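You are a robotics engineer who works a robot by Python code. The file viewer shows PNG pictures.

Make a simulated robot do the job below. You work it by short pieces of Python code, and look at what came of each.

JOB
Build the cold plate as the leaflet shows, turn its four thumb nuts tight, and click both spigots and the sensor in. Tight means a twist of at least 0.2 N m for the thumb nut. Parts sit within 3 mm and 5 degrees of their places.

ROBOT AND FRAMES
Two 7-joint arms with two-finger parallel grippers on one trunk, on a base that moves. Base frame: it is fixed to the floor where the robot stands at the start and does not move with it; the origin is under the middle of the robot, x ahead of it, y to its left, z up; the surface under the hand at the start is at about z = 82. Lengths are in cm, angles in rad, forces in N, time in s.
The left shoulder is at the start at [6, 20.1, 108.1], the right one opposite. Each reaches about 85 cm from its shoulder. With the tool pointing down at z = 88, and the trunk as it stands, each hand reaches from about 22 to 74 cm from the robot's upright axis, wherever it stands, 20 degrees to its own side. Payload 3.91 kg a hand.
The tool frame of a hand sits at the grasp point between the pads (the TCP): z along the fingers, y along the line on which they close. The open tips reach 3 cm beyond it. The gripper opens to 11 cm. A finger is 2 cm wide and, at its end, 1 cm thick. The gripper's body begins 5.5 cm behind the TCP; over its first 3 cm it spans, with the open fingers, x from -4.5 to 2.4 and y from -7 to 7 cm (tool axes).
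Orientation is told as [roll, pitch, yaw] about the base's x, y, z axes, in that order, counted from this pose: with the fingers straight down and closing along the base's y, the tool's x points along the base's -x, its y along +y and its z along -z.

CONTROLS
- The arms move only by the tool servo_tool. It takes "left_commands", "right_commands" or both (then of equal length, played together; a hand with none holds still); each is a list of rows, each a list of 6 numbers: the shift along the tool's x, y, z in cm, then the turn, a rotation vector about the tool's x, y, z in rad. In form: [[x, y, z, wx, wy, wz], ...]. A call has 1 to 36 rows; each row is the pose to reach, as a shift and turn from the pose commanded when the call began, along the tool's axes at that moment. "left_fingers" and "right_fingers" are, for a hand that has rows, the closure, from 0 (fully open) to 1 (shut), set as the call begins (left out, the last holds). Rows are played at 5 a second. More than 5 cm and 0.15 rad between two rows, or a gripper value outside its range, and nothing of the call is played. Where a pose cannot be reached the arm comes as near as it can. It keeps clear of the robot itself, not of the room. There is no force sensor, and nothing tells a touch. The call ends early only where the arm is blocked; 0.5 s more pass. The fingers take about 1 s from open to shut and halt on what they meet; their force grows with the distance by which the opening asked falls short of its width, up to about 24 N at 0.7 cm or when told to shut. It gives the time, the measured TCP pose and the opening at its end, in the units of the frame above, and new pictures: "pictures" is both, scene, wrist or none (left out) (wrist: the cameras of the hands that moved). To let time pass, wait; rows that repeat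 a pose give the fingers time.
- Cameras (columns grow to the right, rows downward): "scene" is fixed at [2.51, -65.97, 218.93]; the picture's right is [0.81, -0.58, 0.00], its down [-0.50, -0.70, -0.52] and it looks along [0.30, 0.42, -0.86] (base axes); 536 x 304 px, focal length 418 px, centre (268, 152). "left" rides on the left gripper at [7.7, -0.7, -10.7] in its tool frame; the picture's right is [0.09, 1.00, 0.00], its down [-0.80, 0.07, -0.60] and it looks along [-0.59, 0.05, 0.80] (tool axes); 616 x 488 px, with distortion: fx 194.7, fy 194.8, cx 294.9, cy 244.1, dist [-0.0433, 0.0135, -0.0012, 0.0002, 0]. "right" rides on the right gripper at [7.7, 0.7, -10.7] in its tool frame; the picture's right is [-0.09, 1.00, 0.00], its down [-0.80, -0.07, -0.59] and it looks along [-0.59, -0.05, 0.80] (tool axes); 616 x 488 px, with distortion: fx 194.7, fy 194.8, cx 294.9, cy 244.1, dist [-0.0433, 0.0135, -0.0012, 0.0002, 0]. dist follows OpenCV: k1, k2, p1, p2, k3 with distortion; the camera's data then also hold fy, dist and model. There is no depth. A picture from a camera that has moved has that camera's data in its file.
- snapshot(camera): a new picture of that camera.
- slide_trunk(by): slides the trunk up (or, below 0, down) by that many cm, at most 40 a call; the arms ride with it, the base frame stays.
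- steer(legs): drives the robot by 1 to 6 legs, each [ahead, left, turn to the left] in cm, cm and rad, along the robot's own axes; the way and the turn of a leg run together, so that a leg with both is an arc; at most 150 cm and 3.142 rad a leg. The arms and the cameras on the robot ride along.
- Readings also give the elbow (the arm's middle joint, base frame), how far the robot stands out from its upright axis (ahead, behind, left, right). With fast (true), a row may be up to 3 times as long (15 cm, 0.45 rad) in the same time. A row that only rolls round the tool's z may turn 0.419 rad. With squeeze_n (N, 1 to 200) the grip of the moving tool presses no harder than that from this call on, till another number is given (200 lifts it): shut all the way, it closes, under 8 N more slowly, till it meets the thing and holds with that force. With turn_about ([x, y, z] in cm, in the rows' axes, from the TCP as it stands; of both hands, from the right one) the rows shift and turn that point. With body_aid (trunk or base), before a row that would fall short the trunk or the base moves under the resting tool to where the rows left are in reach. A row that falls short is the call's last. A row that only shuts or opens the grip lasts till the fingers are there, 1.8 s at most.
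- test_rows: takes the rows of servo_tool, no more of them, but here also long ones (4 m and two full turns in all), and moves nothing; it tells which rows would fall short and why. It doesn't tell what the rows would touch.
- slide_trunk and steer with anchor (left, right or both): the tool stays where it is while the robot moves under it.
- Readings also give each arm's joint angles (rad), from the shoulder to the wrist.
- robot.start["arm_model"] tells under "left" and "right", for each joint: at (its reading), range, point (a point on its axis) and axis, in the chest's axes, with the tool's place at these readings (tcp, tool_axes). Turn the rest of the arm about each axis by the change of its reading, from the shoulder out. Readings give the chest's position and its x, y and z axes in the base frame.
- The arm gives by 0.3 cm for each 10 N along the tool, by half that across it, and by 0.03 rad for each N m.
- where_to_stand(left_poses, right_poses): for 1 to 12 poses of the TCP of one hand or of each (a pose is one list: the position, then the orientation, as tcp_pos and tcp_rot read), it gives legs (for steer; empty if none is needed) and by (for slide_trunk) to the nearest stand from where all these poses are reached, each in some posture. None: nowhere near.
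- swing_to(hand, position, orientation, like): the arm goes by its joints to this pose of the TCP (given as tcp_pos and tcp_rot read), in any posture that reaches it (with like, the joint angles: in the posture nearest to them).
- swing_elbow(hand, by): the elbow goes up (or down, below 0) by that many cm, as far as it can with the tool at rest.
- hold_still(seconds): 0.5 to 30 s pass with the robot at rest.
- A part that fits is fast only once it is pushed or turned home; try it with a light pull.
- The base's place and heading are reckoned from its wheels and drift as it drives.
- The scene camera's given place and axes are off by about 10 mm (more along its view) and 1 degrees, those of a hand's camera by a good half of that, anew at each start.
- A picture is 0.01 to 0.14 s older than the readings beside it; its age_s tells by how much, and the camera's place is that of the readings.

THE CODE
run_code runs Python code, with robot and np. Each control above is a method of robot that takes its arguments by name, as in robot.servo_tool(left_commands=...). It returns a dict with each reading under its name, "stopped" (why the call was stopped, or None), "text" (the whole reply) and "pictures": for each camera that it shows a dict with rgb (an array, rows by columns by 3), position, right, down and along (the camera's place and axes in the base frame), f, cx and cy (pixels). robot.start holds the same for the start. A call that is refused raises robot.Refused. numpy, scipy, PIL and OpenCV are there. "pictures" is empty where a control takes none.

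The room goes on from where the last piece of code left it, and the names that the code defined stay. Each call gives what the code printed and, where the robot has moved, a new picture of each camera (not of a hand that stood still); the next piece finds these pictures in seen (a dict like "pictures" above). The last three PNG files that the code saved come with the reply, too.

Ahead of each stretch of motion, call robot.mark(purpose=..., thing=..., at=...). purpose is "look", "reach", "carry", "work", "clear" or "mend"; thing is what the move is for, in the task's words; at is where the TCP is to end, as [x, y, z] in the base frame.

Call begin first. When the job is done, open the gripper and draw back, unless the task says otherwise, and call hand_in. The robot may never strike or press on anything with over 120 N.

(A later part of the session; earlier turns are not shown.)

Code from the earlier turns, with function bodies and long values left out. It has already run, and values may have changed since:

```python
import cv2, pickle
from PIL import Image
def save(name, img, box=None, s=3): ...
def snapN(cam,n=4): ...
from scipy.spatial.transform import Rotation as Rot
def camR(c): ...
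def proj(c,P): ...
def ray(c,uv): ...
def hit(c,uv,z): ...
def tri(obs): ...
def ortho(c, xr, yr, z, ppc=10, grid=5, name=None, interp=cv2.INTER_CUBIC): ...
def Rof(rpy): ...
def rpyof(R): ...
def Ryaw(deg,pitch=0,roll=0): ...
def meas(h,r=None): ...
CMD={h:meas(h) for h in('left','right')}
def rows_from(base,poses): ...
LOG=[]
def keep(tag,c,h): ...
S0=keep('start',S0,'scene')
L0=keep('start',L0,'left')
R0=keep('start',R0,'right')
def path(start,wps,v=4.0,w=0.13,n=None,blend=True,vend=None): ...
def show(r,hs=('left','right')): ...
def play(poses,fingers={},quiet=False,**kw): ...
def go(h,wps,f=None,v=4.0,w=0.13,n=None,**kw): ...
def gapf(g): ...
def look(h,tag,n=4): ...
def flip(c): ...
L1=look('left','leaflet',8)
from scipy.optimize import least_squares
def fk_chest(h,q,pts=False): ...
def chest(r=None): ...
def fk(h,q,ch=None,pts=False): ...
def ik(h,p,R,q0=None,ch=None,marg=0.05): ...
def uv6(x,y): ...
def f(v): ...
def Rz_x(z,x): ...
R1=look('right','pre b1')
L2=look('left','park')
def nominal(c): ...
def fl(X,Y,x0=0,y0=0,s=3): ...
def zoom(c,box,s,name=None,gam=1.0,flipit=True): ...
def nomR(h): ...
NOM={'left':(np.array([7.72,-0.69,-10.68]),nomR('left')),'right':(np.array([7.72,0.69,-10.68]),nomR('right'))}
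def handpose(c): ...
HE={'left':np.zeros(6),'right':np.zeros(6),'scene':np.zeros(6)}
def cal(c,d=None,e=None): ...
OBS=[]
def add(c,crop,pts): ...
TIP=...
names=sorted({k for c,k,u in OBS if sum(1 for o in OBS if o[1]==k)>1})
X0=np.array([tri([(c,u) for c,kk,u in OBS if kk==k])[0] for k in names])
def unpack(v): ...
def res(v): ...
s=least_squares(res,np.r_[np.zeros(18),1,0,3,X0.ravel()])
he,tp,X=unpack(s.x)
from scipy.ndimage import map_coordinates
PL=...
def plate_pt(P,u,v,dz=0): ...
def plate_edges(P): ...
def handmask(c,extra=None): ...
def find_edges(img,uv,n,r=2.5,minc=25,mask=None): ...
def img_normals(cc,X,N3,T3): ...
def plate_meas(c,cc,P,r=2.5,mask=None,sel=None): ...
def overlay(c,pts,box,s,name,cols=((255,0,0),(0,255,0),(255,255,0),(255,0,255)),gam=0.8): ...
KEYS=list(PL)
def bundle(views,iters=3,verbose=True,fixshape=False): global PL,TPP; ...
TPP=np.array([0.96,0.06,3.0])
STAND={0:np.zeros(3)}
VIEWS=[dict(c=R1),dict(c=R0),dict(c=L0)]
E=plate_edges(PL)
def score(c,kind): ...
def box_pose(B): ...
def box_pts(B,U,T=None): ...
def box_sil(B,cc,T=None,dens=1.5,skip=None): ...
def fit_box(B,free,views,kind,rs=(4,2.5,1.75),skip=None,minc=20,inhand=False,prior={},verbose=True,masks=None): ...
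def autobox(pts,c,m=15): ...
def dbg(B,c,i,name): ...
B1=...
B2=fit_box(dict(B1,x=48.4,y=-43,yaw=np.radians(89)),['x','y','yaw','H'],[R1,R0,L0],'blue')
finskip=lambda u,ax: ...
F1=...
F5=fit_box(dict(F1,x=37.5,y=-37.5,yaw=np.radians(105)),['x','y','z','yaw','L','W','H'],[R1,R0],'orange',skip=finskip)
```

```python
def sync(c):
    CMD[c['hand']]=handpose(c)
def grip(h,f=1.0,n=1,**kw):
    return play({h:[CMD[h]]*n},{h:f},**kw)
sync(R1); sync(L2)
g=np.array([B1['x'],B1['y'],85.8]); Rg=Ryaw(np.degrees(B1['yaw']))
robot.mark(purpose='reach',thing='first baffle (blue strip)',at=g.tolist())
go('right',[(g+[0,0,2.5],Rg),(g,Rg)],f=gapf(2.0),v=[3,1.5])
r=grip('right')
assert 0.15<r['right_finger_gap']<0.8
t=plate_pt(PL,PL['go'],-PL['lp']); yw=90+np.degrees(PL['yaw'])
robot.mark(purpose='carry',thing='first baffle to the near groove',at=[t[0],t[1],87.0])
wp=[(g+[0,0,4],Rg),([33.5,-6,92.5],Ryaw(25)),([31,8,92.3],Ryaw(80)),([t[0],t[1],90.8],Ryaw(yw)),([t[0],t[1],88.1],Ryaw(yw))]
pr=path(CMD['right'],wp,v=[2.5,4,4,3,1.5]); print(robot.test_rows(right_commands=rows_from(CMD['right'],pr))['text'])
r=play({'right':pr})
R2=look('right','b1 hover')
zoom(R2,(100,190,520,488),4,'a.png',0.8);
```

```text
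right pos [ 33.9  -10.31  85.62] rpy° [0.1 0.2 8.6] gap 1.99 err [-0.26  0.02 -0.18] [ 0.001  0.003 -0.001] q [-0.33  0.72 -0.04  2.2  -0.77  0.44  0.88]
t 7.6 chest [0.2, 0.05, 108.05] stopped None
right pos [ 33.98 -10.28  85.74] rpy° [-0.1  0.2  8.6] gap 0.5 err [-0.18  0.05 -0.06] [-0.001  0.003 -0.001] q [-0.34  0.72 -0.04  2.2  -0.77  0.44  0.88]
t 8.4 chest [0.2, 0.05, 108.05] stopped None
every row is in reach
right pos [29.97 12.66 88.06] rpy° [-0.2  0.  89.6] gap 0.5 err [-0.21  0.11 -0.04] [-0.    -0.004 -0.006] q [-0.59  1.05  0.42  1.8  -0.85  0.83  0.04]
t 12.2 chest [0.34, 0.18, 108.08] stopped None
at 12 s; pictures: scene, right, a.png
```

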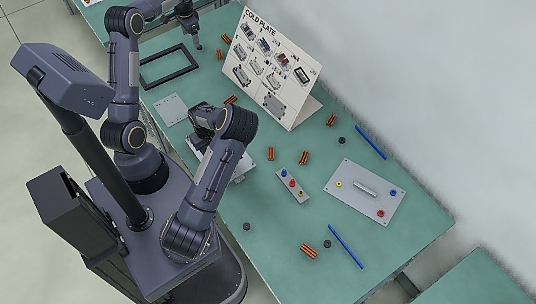

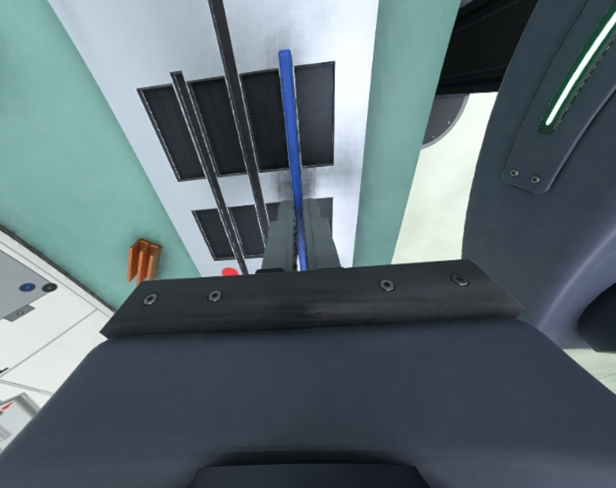

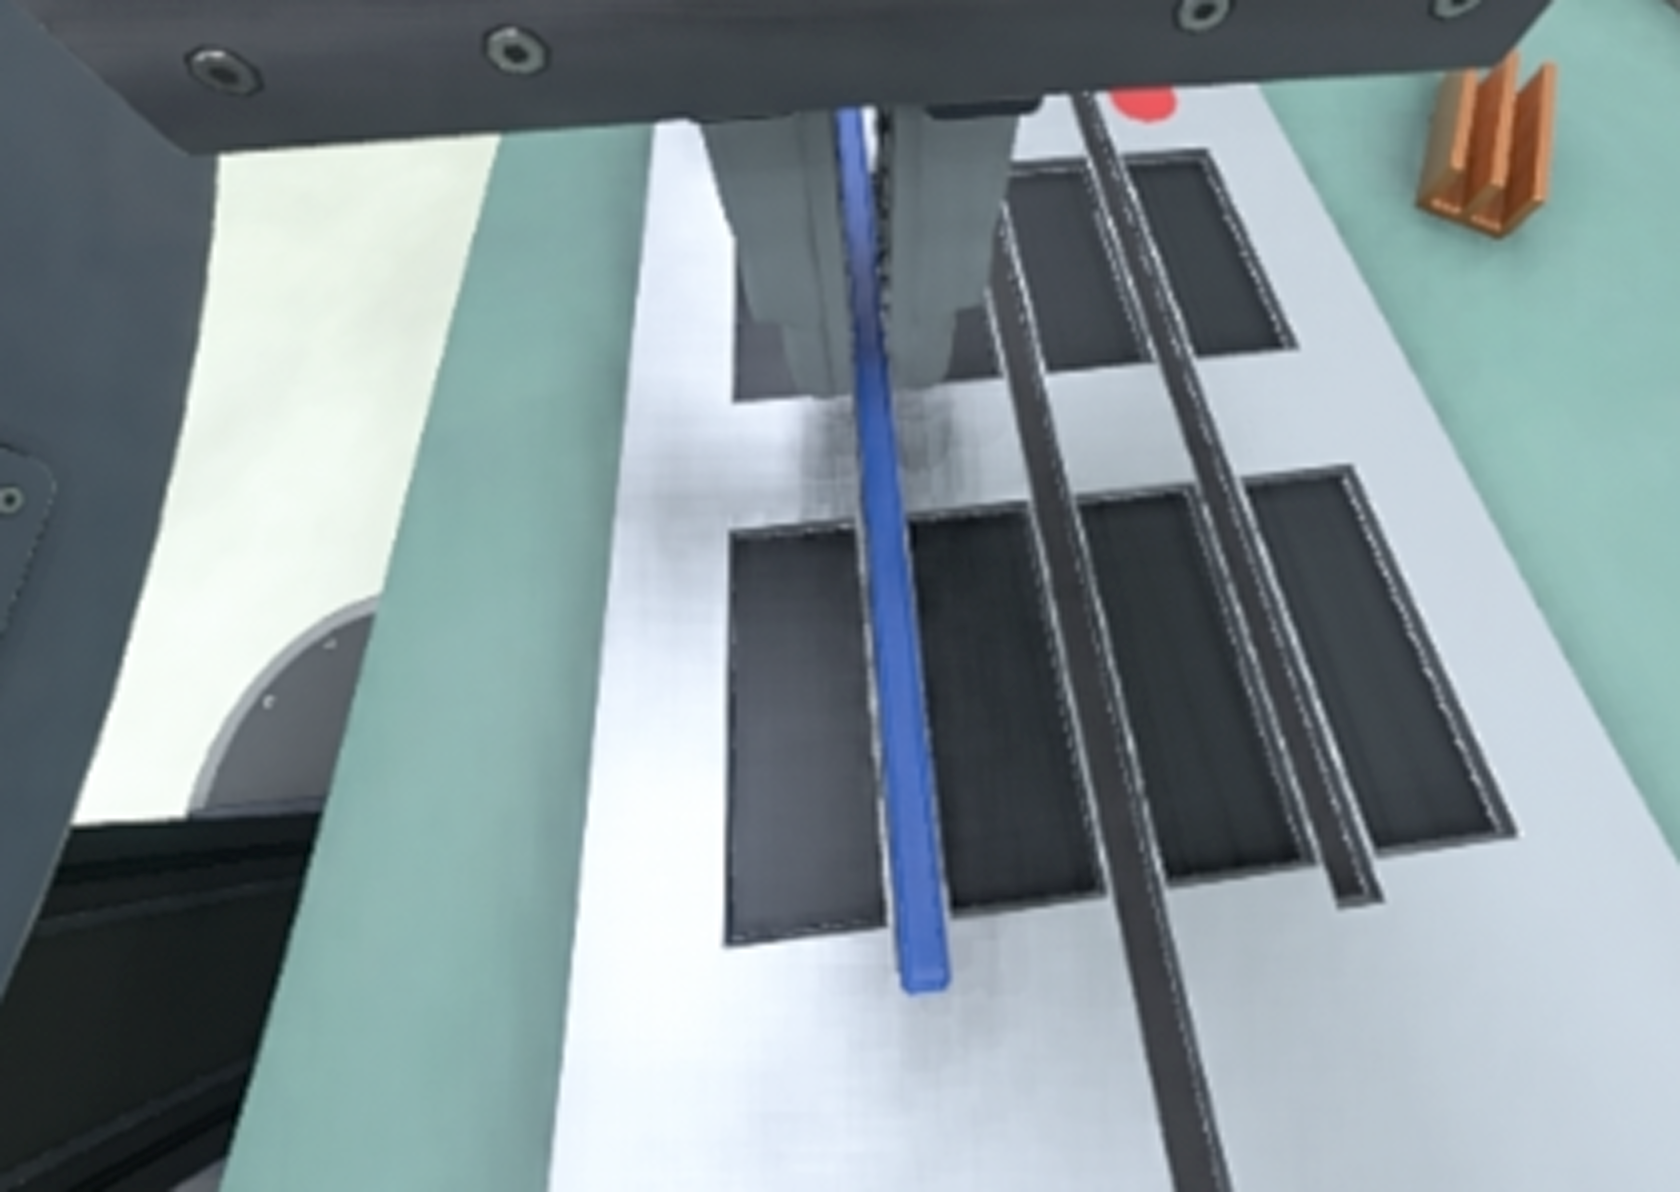

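```python
def colmask(c,kind,th,d=5):
    return (cv2.dilate((score(c,kind)>th).astype(np.uint8),np.ones((d,d),np.uint8))==0).astype(np.uint8)
VIEWS.append(dict(c=R2,mask=colmask(R2,'blue',35,3)))
bundle(VIEWS,iters=4)
for v in VIEWS: v['c']['e']=v['e'][:6]
E=plate_edges(PL)
overlay(R2,[proj(cal(R2,None,R2['e']),plate_pt(PL,E[:,0],E[:,1])),VIEWS[-1]['ms'][1]],(230,200,500,488),5,'a.png')
B1=fit_box(B1,['x','y','z','yaw','L','W','H'],[R1,R0,L0],'blue')
p,R=handpose(R2); print(p,np.degrees(rpyof(R)))
Bh=fit_box(dict(B1,x=p[0],y=p[1]+0.15,z=p[2]-3.65,yaw=rpyof(R)[2],roll=0,pitch=0),['x','y','z','yaw'],[R2],'blue',prior=dict(z=0.1),rs=(5,3,2))
dbg(Bh,R2,0,'b.png')
print('target',plate_pt(PL,PL['go'],-PL['lp']),90+np.degrees(PL['yaw']))
```

```text
left [-0.0851  0.1299 -0.8319 -0.0054  0.006   0.0012]
right [-2.665e-01  4.289e-01  9.695e-01 -7.000e-03 -3.000e-04  6.300e-03]
sd [0.0602 0.0613 0.1097 0.0029 0.003  0.0019 0.0242 0.0389 0.0859 0.001
 0.0015 0.0017]
tip [0.966 0.108 3.001]
{'x': 33.327, 'y': 11.149, 'yaw': -0.0032, 'z': 83.426, 'Lh': 12.494, 'Wh': 8.078, 'cu': 4.098, 'pl': 2.875, 'lp': 3.198, 'pw': 1.171, 'gw': 0.369, 'gl': 8.964, 'go': 1.498, 'du': 8.816, 'dr': 0.895}
sd [0.0399 0.0438 0.0021 0.1083]
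pre b1 right 188 rms 0.32 [ 0.012 -0.04  -0.027  0.001  0.001  0.    -0.212]
start right 208 rms 0.35 [ 0.037  0.024  0.031 -0.001  0.    -0.    -0.19 ]
start left 208 rms 0.37 [ 0.017  0.023 -0.013 -0.     0.     0.    -0.162]
b1 hover right 111 rms 0.42 [-0.005 -0.055 -0.028  0.001 -0.     0.    -0.199]
stands []
{'x': 34.113, 'y': -10.304, 'z': 82.16, 'yaw': np.float64(8.57), 'L': 17.703, 'W': 0.592, 'H': 1.612} sd [0.01  0.004 0.021 0.001 0.021 0.009 0.029] n [64, 64, 64] rms px 0.18
[30.17562762 12.72858471 88.00485354] [-1.71857670e-01 -2.02998409e-02  8.96022851e+01]
{'x': 30.183, 'y': 12.64, 'z': 83.831, 'yaw': np.float64(89.35)} sd [0.013 0.028 0.172 0.002] n [29] rms px 0.31
target [30.13365007 12.65723715 83.42557276] 89.81529441203277
at 12 s; pictures: a.png, b.png
```

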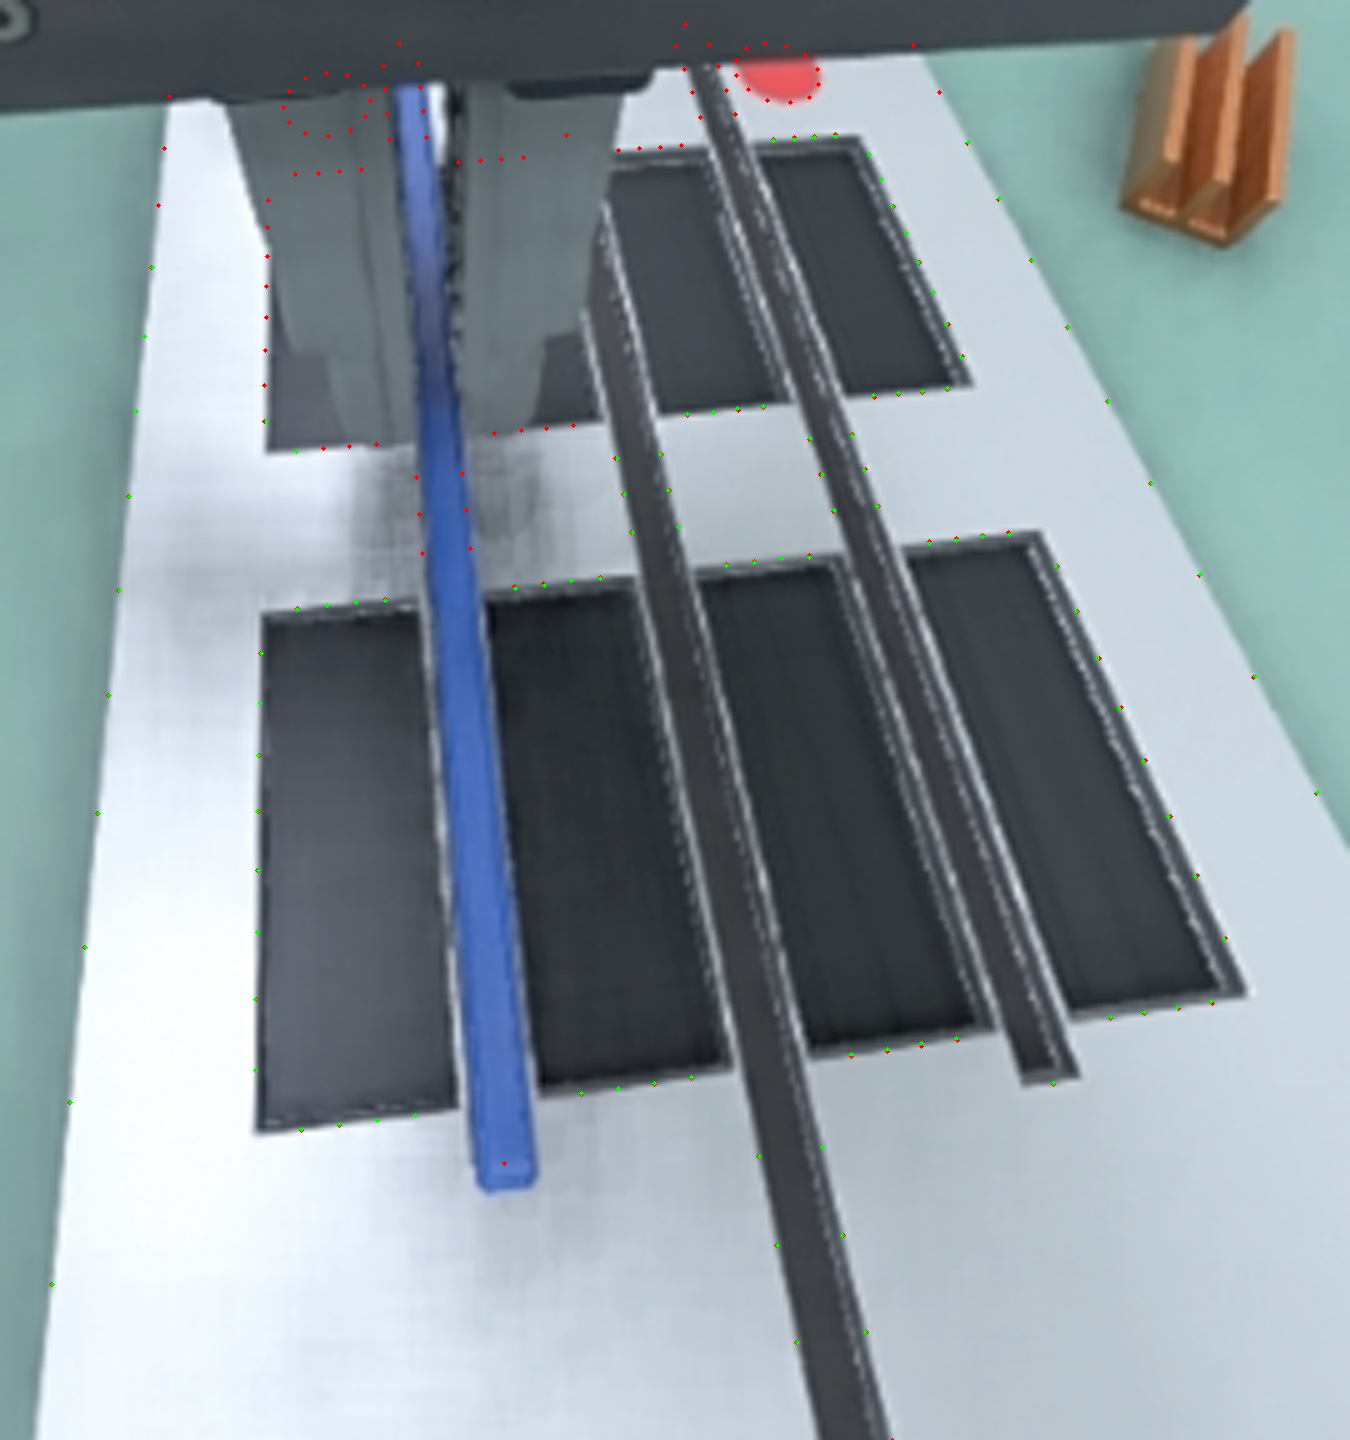

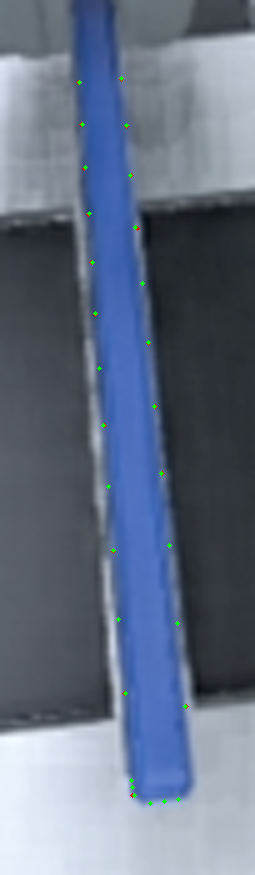

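```python
cc=cal(R2,None,R2['e'])
for d in (0,0.2,0.3,0.4,0.5):
    out=[]
    for u,v in ((-6.0,5.97),(-7.1,3.57),(-1.225,1.6)):
        q=proj(cc,plate_pt(PL,u,v,-d)); out.append(np.round((np.array([615,487])-q-[230,200]+.5)*5))
    q=proj(cal(R1,None,R1['e']),plate_pt(PL,-1.225,-5.5,-d)); out.append(np.round((np.array([615,487])-q-[0,215]+.5)*7))
    print(d,out)
Bh=fit_box(dict(B1,x=p[0],y=p[1],z=84.4,H=1.7,yaw=rpyof(R)[2],roll=0,pitch=0),['x','y','W','yaw'],[R2],'blue',rs=(5,3,2))
zoom(R2,(300,410,370,460),16,'a.png');
```

```text
0 [array([1208.,  900.]), array([1069., 1039.]), array([768., 560.]), array([679., 970.])]
0.2 [array([1199.,  901.]), array([1061., 1038.]), array([764., 564.]), array([693., 972.])]
0.3 [array([1194.,  901.]), array([1056., 1037.]), array([763., 566.]), array([701., 973.])]
0.4 [array([1189.,  901.]), array([1052., 1036.]), array([761., 568.]), array([708., 974.])]
0.5 [array([1184.,  901.]), array([1048., 1036.]), array([759., 570.]), array([715., 975.])]
{'x': 30.169, 'y': 12.746, 'W': 0.549, 'yaw': np.float64(89.33)} sd [0.011 0.006 0.008 0.002] n [27] rms px 0.11
at 12 s; pictures: a.png
```

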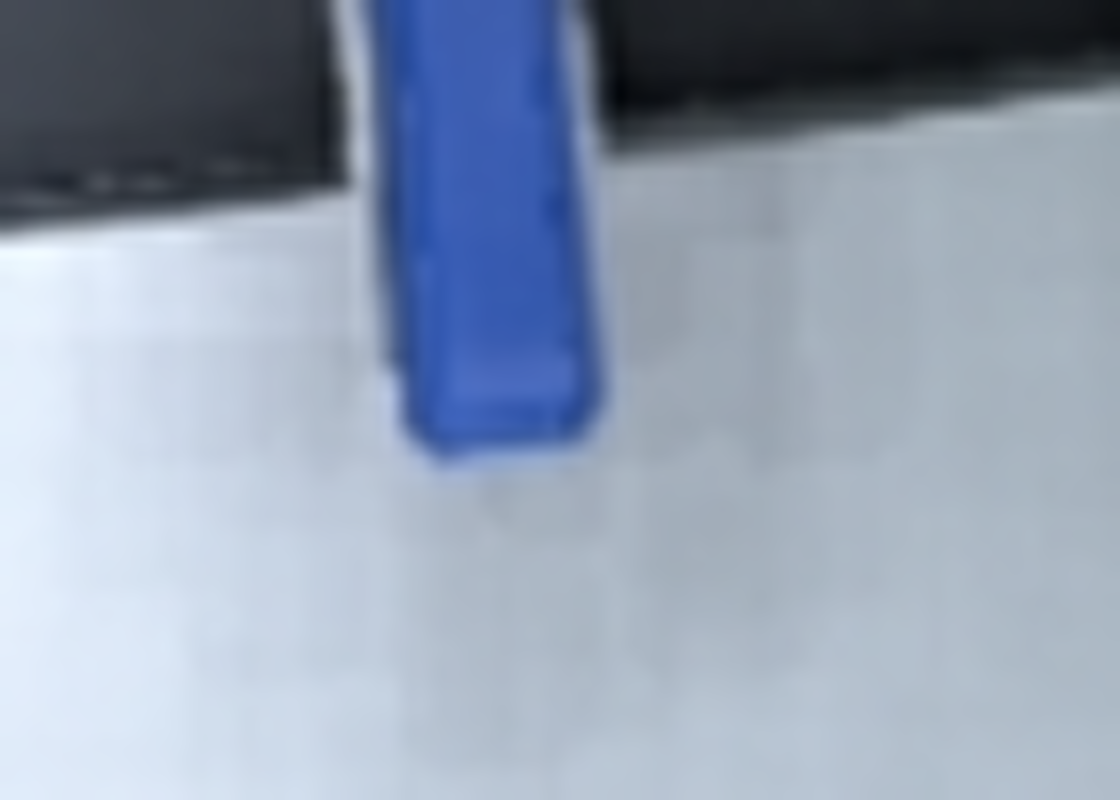

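```python
def rel(h,d,yaw=0,base=None):
    p,R=base or CMD[h]; return (p+np.array(d,float),Rot.from_euler('z',yaw,degrees=True).as_matrix()@R)
def plate_cam(c,mask=None,P=None,sel=None,verbose=True,r0=3):
    """per-view camera correction so that the plate model fits; returns e"""
    P=P or PL; e=np.zeros(7)
    for r in(r0,2,1.75):
        idx,M,n=plate_meas(c,cal(c,None,e[:6]),P,r,mask,sel); E=plate_edges(P); X=plate_pt(P,E[idx,0],E[idx,1])
        def f(e):
            r_=(((proj(cal(c,None,e[:6]),X)-M)*n).sum(1)+e[6]*(E[idx,4]!=2))/np.where(E[idx,4]==2,0.6,0.3)
            return np.r_[r_,(e-[0,0,0,0,0,0,-.2])/([0.1]*3+[0.002]*3+[0.2])]
        s=least_squares(f,e,loss='soft_l1',x_scale='jac'); e=s.x
    c['e']=e[:6]
    cc=cal(c,None,e[:6]); c0=cal(c); t,Rn=NOM[c['hand']]; p,R=handpose(c)
    dR=camR(cc)@camR(c0).T; p2=cc['position']+dR@(p-c0['position'])
    if verbose: print('plate fit n',len(idx),'rms px %.2f'%(0.3*np.sqrt(np.mean(s.fun**2))),'hand',np.round(p2,3),np.round(np.degrees(rpyof(dR@R)),2),'raw',np.round(p,2))
    c['hp']=(p2,dR@R)
    return c['hp']
plate_cam(R2,colmask(R2,'blue',35,3))
a=rel('right',[-0.035,-0.10,-0.6],0.4); b=rel('right',[-0.035,-0.10,-1.40],0.4)
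r=play({'right':[a,rel('right',[0,0,-0.3],0,a),rel('right',[0,0,-0.6],0,a),b]})
R3=look('right','b1 down')
plate_cam(R3,colmask(R3,'blue',35,3))
zoom(R3,(230,200,500,488),5,'a.png',0.8);
```

```text
plate fit n 112 rms px 0.13 hand [30.177 12.661 87.99 ] [-0.18  0.   89.58] raw [30.18 12.73 88.  ]
right pos [30.1  12.51 86.69] rpy° [-0.1  0.1 90. ] gap 0.5 err [-0.04  0.06 -0.01] [-0.002 -0.002 -0.005] q [-0.59  1.08  0.4   1.81 -0.87  0.81  0.04]
t 13.2 chest [0.32, 0.18, 108.09] stopped None
plate fit n 105 rms px 0.12 hand [30.116 12.537 86.707] [-0.19  0.12 90.11] raw [30.14 12.47 86.77]
at 13 s; pictures: scene, right, a.png
```

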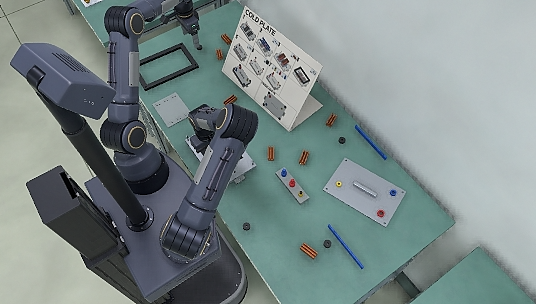

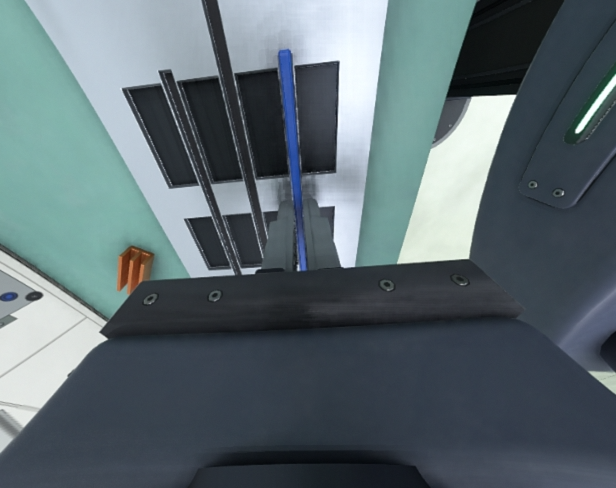

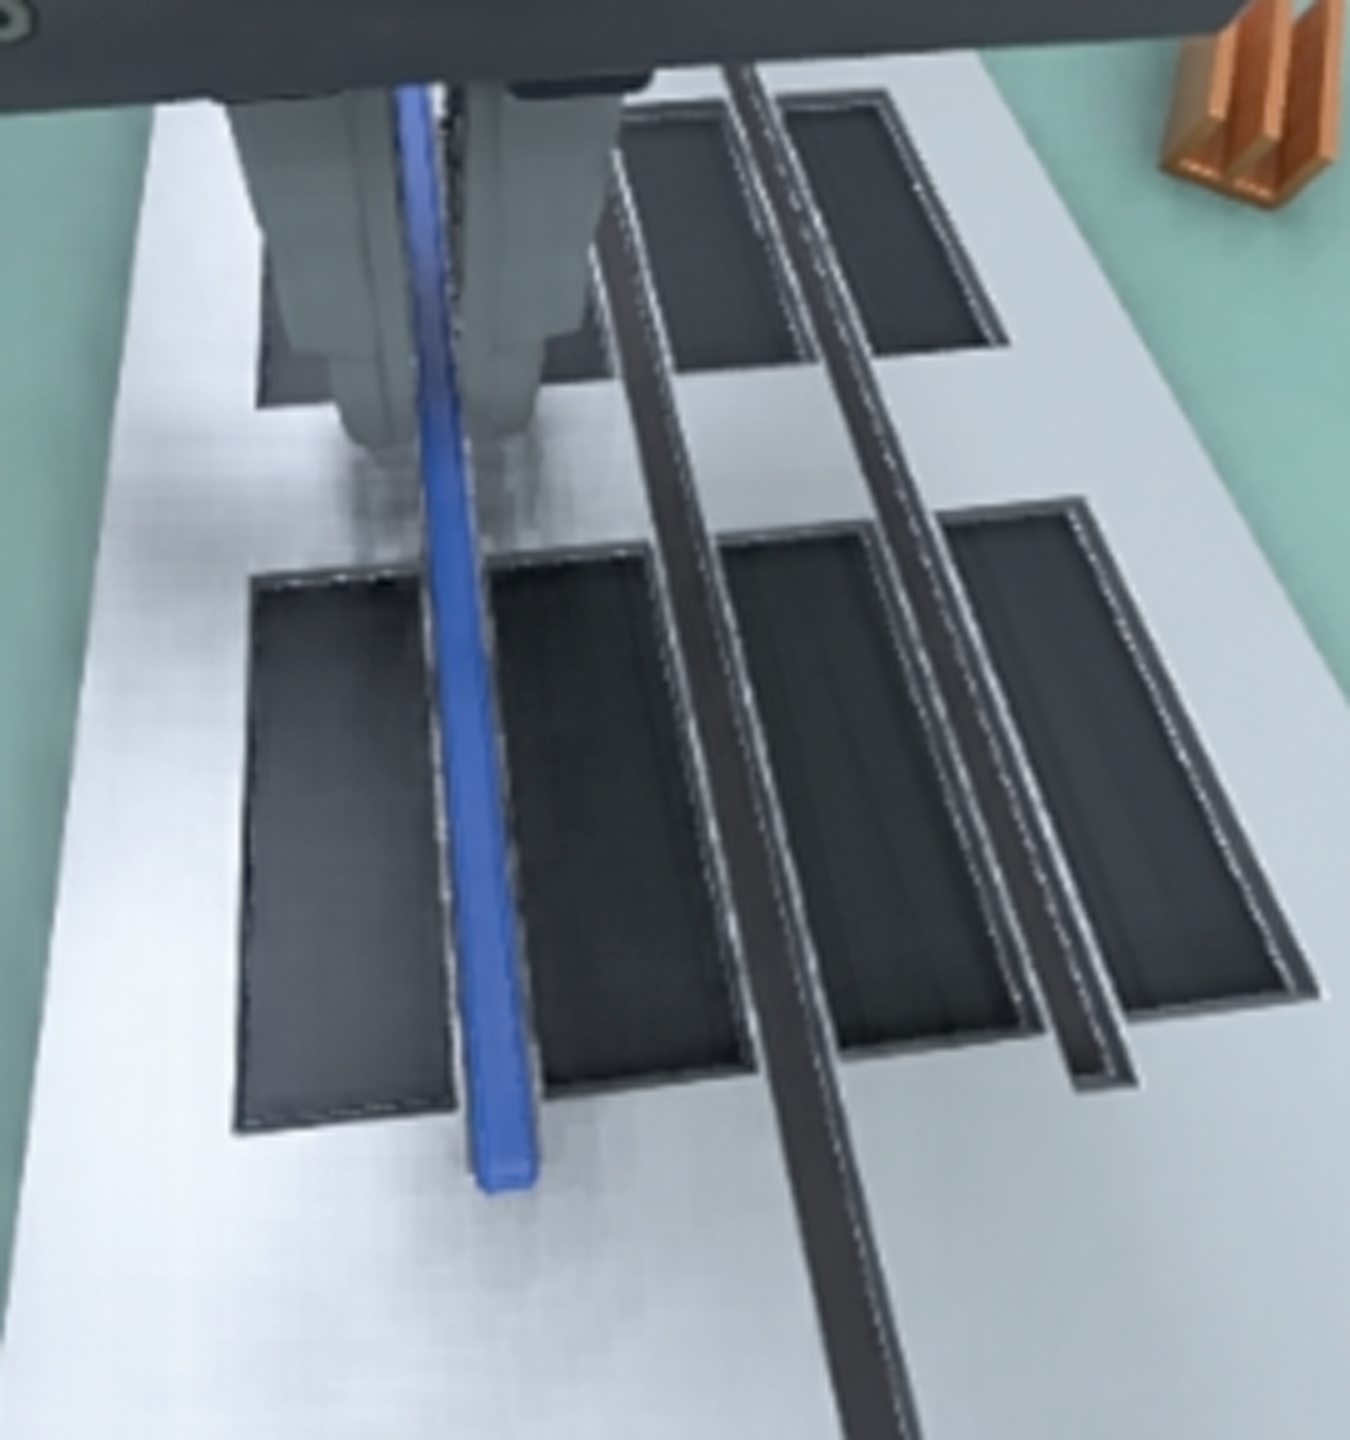

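```python
VIEWS.append(dict(c=R3,mask=colmask(R3,'blue',35,3)))
robot.mark(purpose='clear',thing='first baffle',at=(CMD['right'][0]+[0,0,4]).tolist())
r=play({'right':[rel('right',[0,0,0.08])]},{'right':gapf(2.0)},quiet=True)
robot.mark(purpose='reach',thing='second baffle',at=[48.3,-43.4,89.5])
p0,R0_=CMD['right']
go('right',[(p0+[0,0,3.5],R0_),([34,2,94],R0_),([46,-34,94],Ryaw(89.3)),([48.3,-43.4,89.5],Ryaw(89.3))],v=[2.5,4,4.8,3])
R4=look('right','pre b2')
B2=fit_box(dict(B2,z=82.05,H=1.75,L=17.7,W=0.58),['x','y','yaw'],[R4],'blue')
print(handpose(R4)[0],np.degrees(rpyof(handpose(R4)[1])))
dbg(B2,R4,0,'a.png')
```

```text
right pos [ 47.9  -43.34  89.44] rpy° [-0.1  0.2 89.3] gap 1.99 err [-0.4   0.06 -0.06] [-0.003 -0.002 -0.001] q [ 0.73  0.69  0.4   1.49 -0.71  0.96 -1.59]
t 18.5 chest [0.2, 0.11, 108.09] stopped None
{'x': 48.42, 'y': -43.449, 'yaw': np.float64(89.26)} sd [0.004 0.008 0.001] n [57] rms px 0.17
[ 48.08532473 -43.31653472  89.45201992] [-2.46582459e-01  8.20804169e-02  8.91861081e+01]
at 19 s; pictures: scene, right, a.png
```

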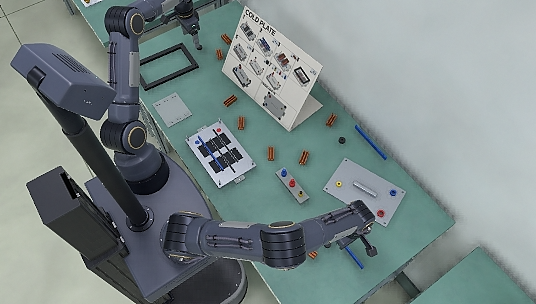

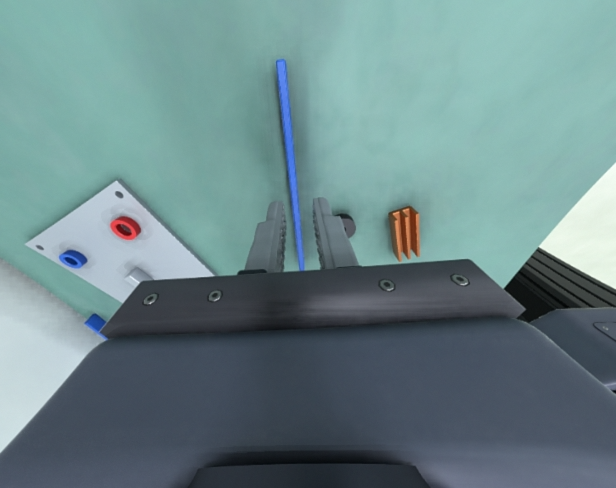

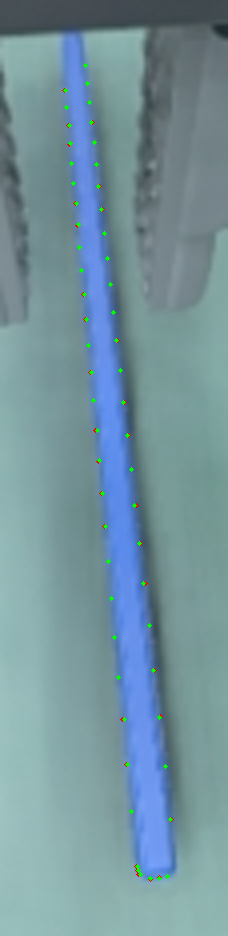

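```python
def to_actual(c,p,R):
    """commanded pose that brings the hand, as seen in picture c, to the actual pose p,R"""
    hp,hR=c.get('hp') or handpose(c); cp,cR=c['cmd']
    return cp+(np.array(p,float)-hp), (R@hR.T)@cR
_keep=keep
def keep(tag,c,h):
    e=_keep(tag,c,h)
    if h in CMD: e['cmd']=CMD[h]
    return e
R4['cmd']=CMD['right']
g,Rg=to_actual(R4,[B2['x'],B2['y'],85.72],Ryaw(np.degrees(B2['yaw'])))
robot.mark(purpose='reach',thing='second baffle',at=g.tolist())
go('right',[(g+[0,0,2.0],Rg),(g,Rg)],v=[1.5,1.2])
r=grip('right')
assert 0.3<r['right_finger_gap']<0.8
t=plate_pt(PL,-PL['go'],0); yw=90.1
robot.mark(purpose='carry',thing='second baffle to the middle groove',at=[t[0],t[1],86.7])
wp=[(g+[0,0,4],Rg),([46,-38,94.5],Rg),([36,-3,94.5],Ryaw(yw)),([t[0],t[1]-1,92],Ryaw(yw)),([t[0],t[1]-0.1,90.3],Ryaw(yw)),([t[0],t[1]-0.1,87.9],Ryaw(yw))]
r=go('right',wp,v=[2.5,4,4.8,4,2.5,1.5])
R5=look('right','b2 hover')
hp=plate_cam(R5,colmask(R5,'blue',35,3))
Bh=fit_box(dict(B2,x=hp[0][0],y=hp[0][1],z=hp[0][2]-3.67,yaw=rpyof(hp[1])[2]),['x','y','W','yaw'],[R5],'blue',rs=(4,3,2))
print('target',t,90+np.degrees(PL['yaw']))
overlay(R5,Bh['_dbg'][0],(230,200,500,488),5,'a.png')
```

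```text
right pos [ 48.24 -43.41  85.74] rpy° [ 0.3 -0.2 89.2] gap 1.99 err [-0.39  0.12 -0.03] [ 0.002  0.001 -0.003] q [ 0.73  0.77  0.37  1.47 -0.74  0.91 -1.58]
t 19.9 chest [0.21, 0.11, 108.09] stopped None
right pos [ 48.32 -43.5   85.7 ] rpy° [ 0.4 -0.2 89.2] gap 0.51 err [-0.31  0.03 -0.07] [ 0.002  0.003 -0.003] q [ 0.73  0.77  0.37  1.46 -0.74  0.92 -1.58]
t 20.7 chest [0.21, 0.11, 108.09] stopped None
right pos [33.28  9.65 87.8 ] rpy° [-0.1  0.3 90.1] gap 0.51 err [-0.04  0.1  -0.1 ] [-0.005 -0.002 -0.001] q [-0.47  1.03  0.43  1.82 -0.89  0.85 -0.05]
t 25.5 chest [0.28, 0.22, 108.07] stopped None
plate fit n 80 rms px 0.12 hand [33.28   9.639 87.808] [-1.800e-01  8.000e-02  8.999e+01] raw [33.27  9.62 87.81]
{'x': 33.272, 'y': 9.702, 'W': 0.554, 'yaw': np.float64(89.73)} sd [0.011 0.007 0.007 0.002] n [27] rms px 0.09
target [33.32211239  9.65181293 83.42557276] 89.81529441203277
at 26 s; pictures: scene, right, a.png
```

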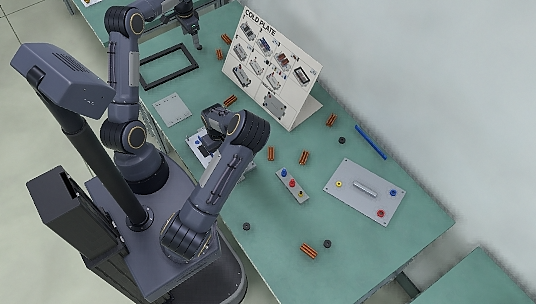

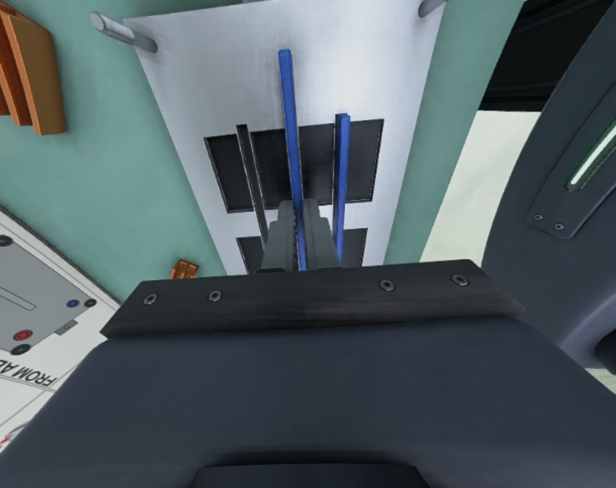

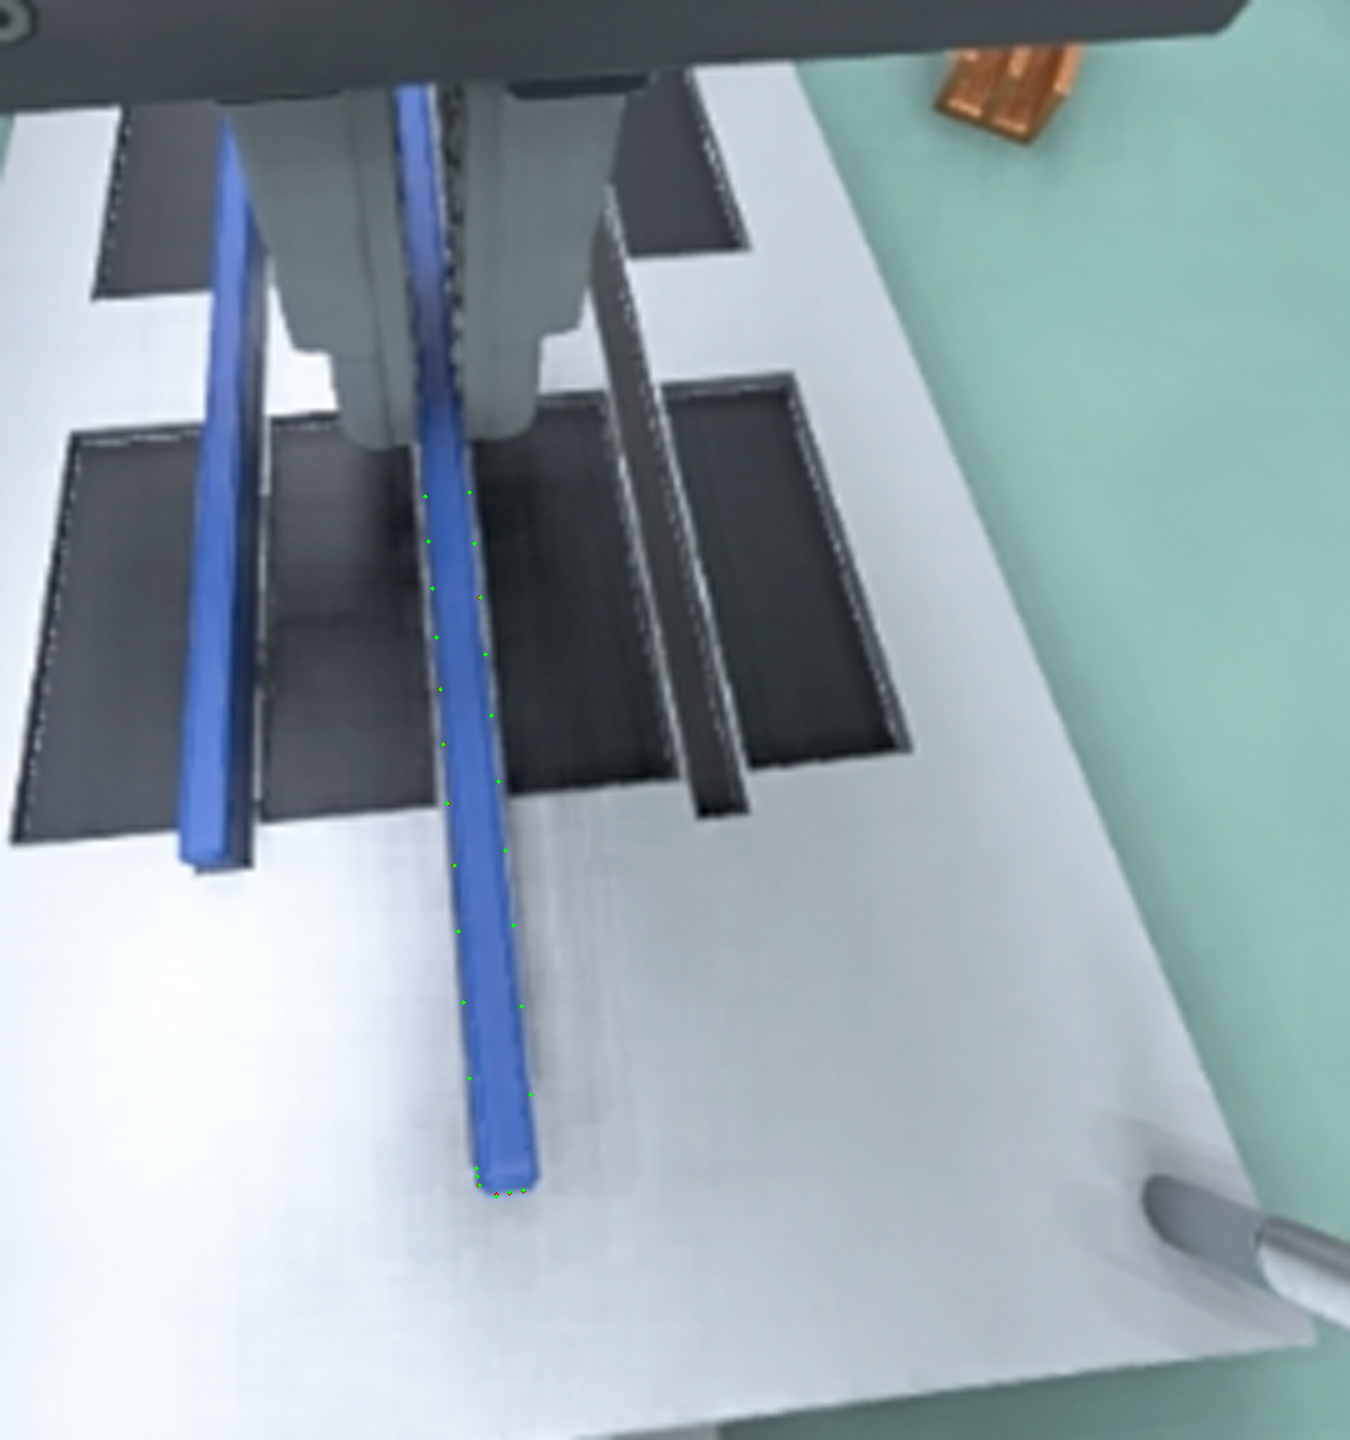

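```python
def lower(h,d,yaw,dz,n=4,**kw):
    a=rel(h,[d[0],d[1],0],yaw); fr=[0.4,0.65,0.85,1.0] if n==4 else np.linspace(0,1,n+1)[1:]
    return play({h:[rel(h,[0,0,dz*k],0,a) for k in fr]},**kw)
VIEWS.append(dict(c=R5,mask=colmask(R5,'blue',35,3),sel=lambda E:~((E[:,4]==1)&(E[:,1]<1))))
lower('right',[0.05,-0.06],0.08,-1.2)
R6=look('right','b2 down')
hp=plate_cam(R6,colmask(R6,'blue',35,3))
Bh=fit_box(dict(B2,x=hp[0][0],y=hp[0][1],z=hp[0][2]-3.67,yaw=rpyof(hp[1])[2]),['x','y','W','yaw'],[R6],'blue',rs=(4,3,2))
overlay(R6,Bh['_dbg'][0],(230,200,500,488),4,'a.png')
```

```text
right pos [33.36  9.57 86.67] rpy° [-0.1 -0.2 90.1] gap 0.51 err [-0.01  0.08 -0.03] [ 0.003 -0.002 -0.002] q [-0.47  1.05  0.42  1.82 -0.91  0.82 -0.04]
t 26.6 chest [0.27, 0.22, 108.08] stopped None
plate fit n 74 rms px 0.13 hand [33.377  9.595 86.756] [-5.000e-02 -2.000e-01  9.005e+01] raw [33.29  9.52 86.74]
{'x': 33.359, 'y': 9.676, 'W': 0.547, 'yaw': np.float64(89.78)} sd [0.011 0.006 0.008 0.002] n [27] rms px 0.12
at 27 s; pictures: scene, right, a.png
```

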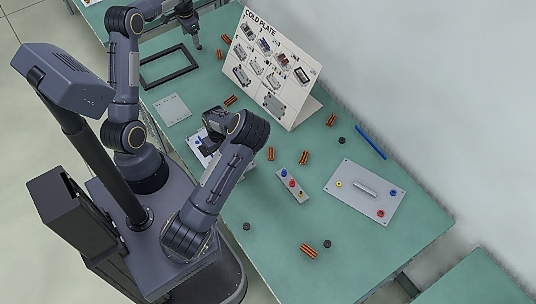

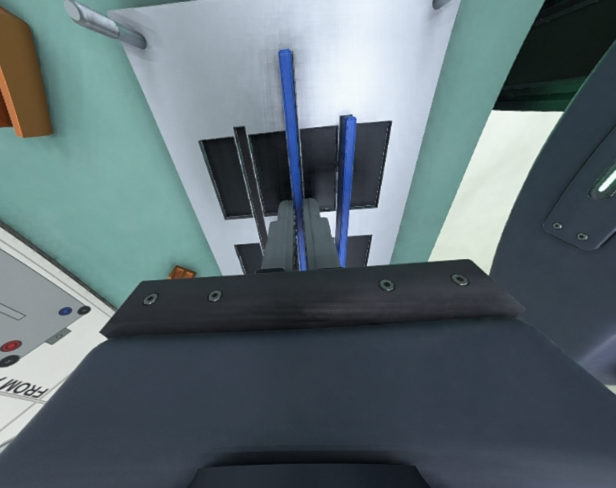

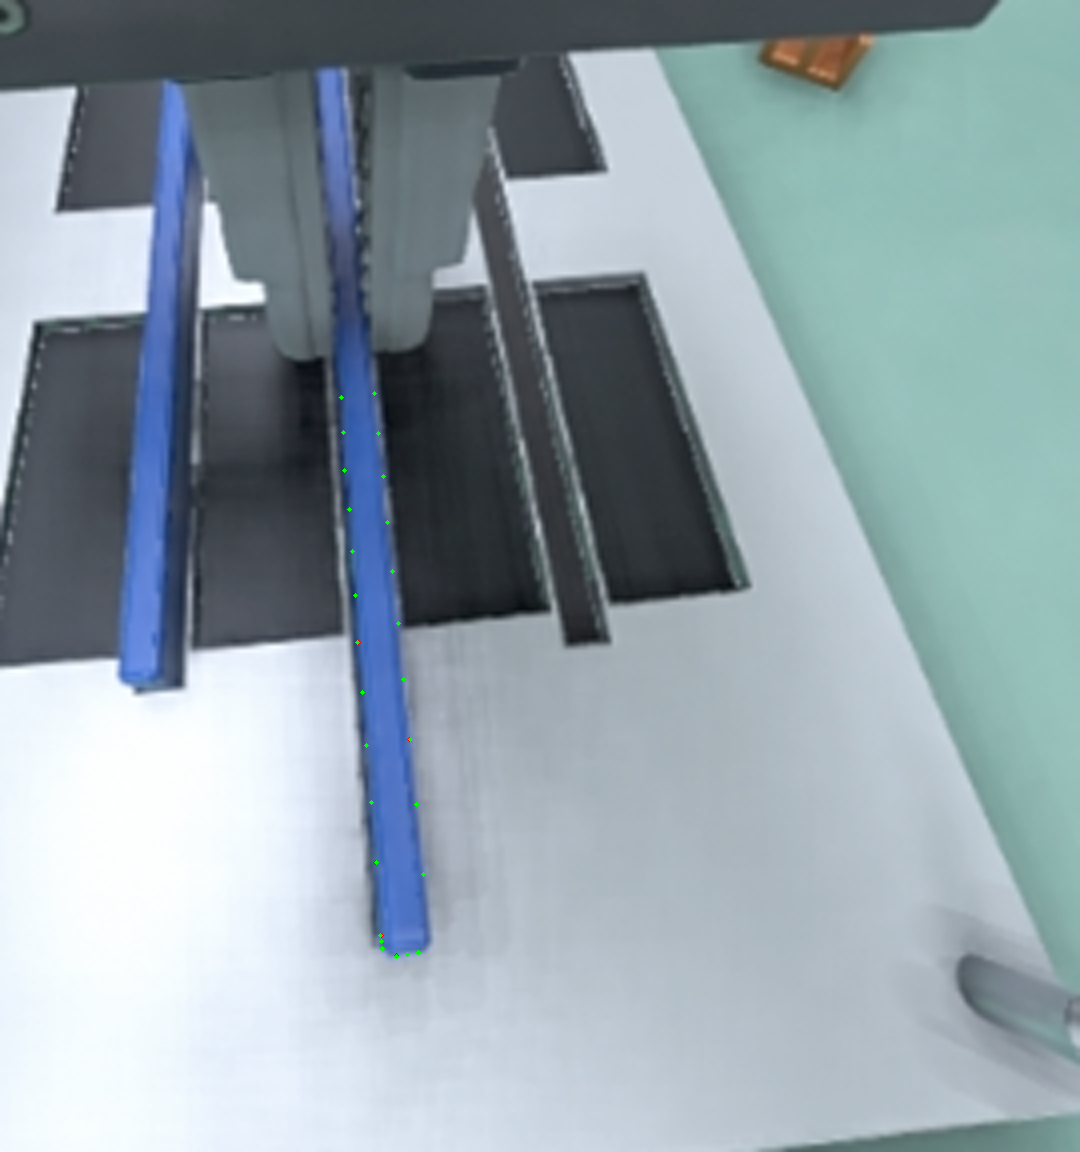

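```python
S2=look('scene','s2',8)
zoom(S2,(330,100,536,304),7,'a.png',0.8,False)
zoom(L1,(380,270,616,420),7,'b.png',1.3)
zoom(L2,(0,100,260,380),5,'c.png',1.0);
```

```text
at 27 s; pictures: a.png, b.png, c.png
```

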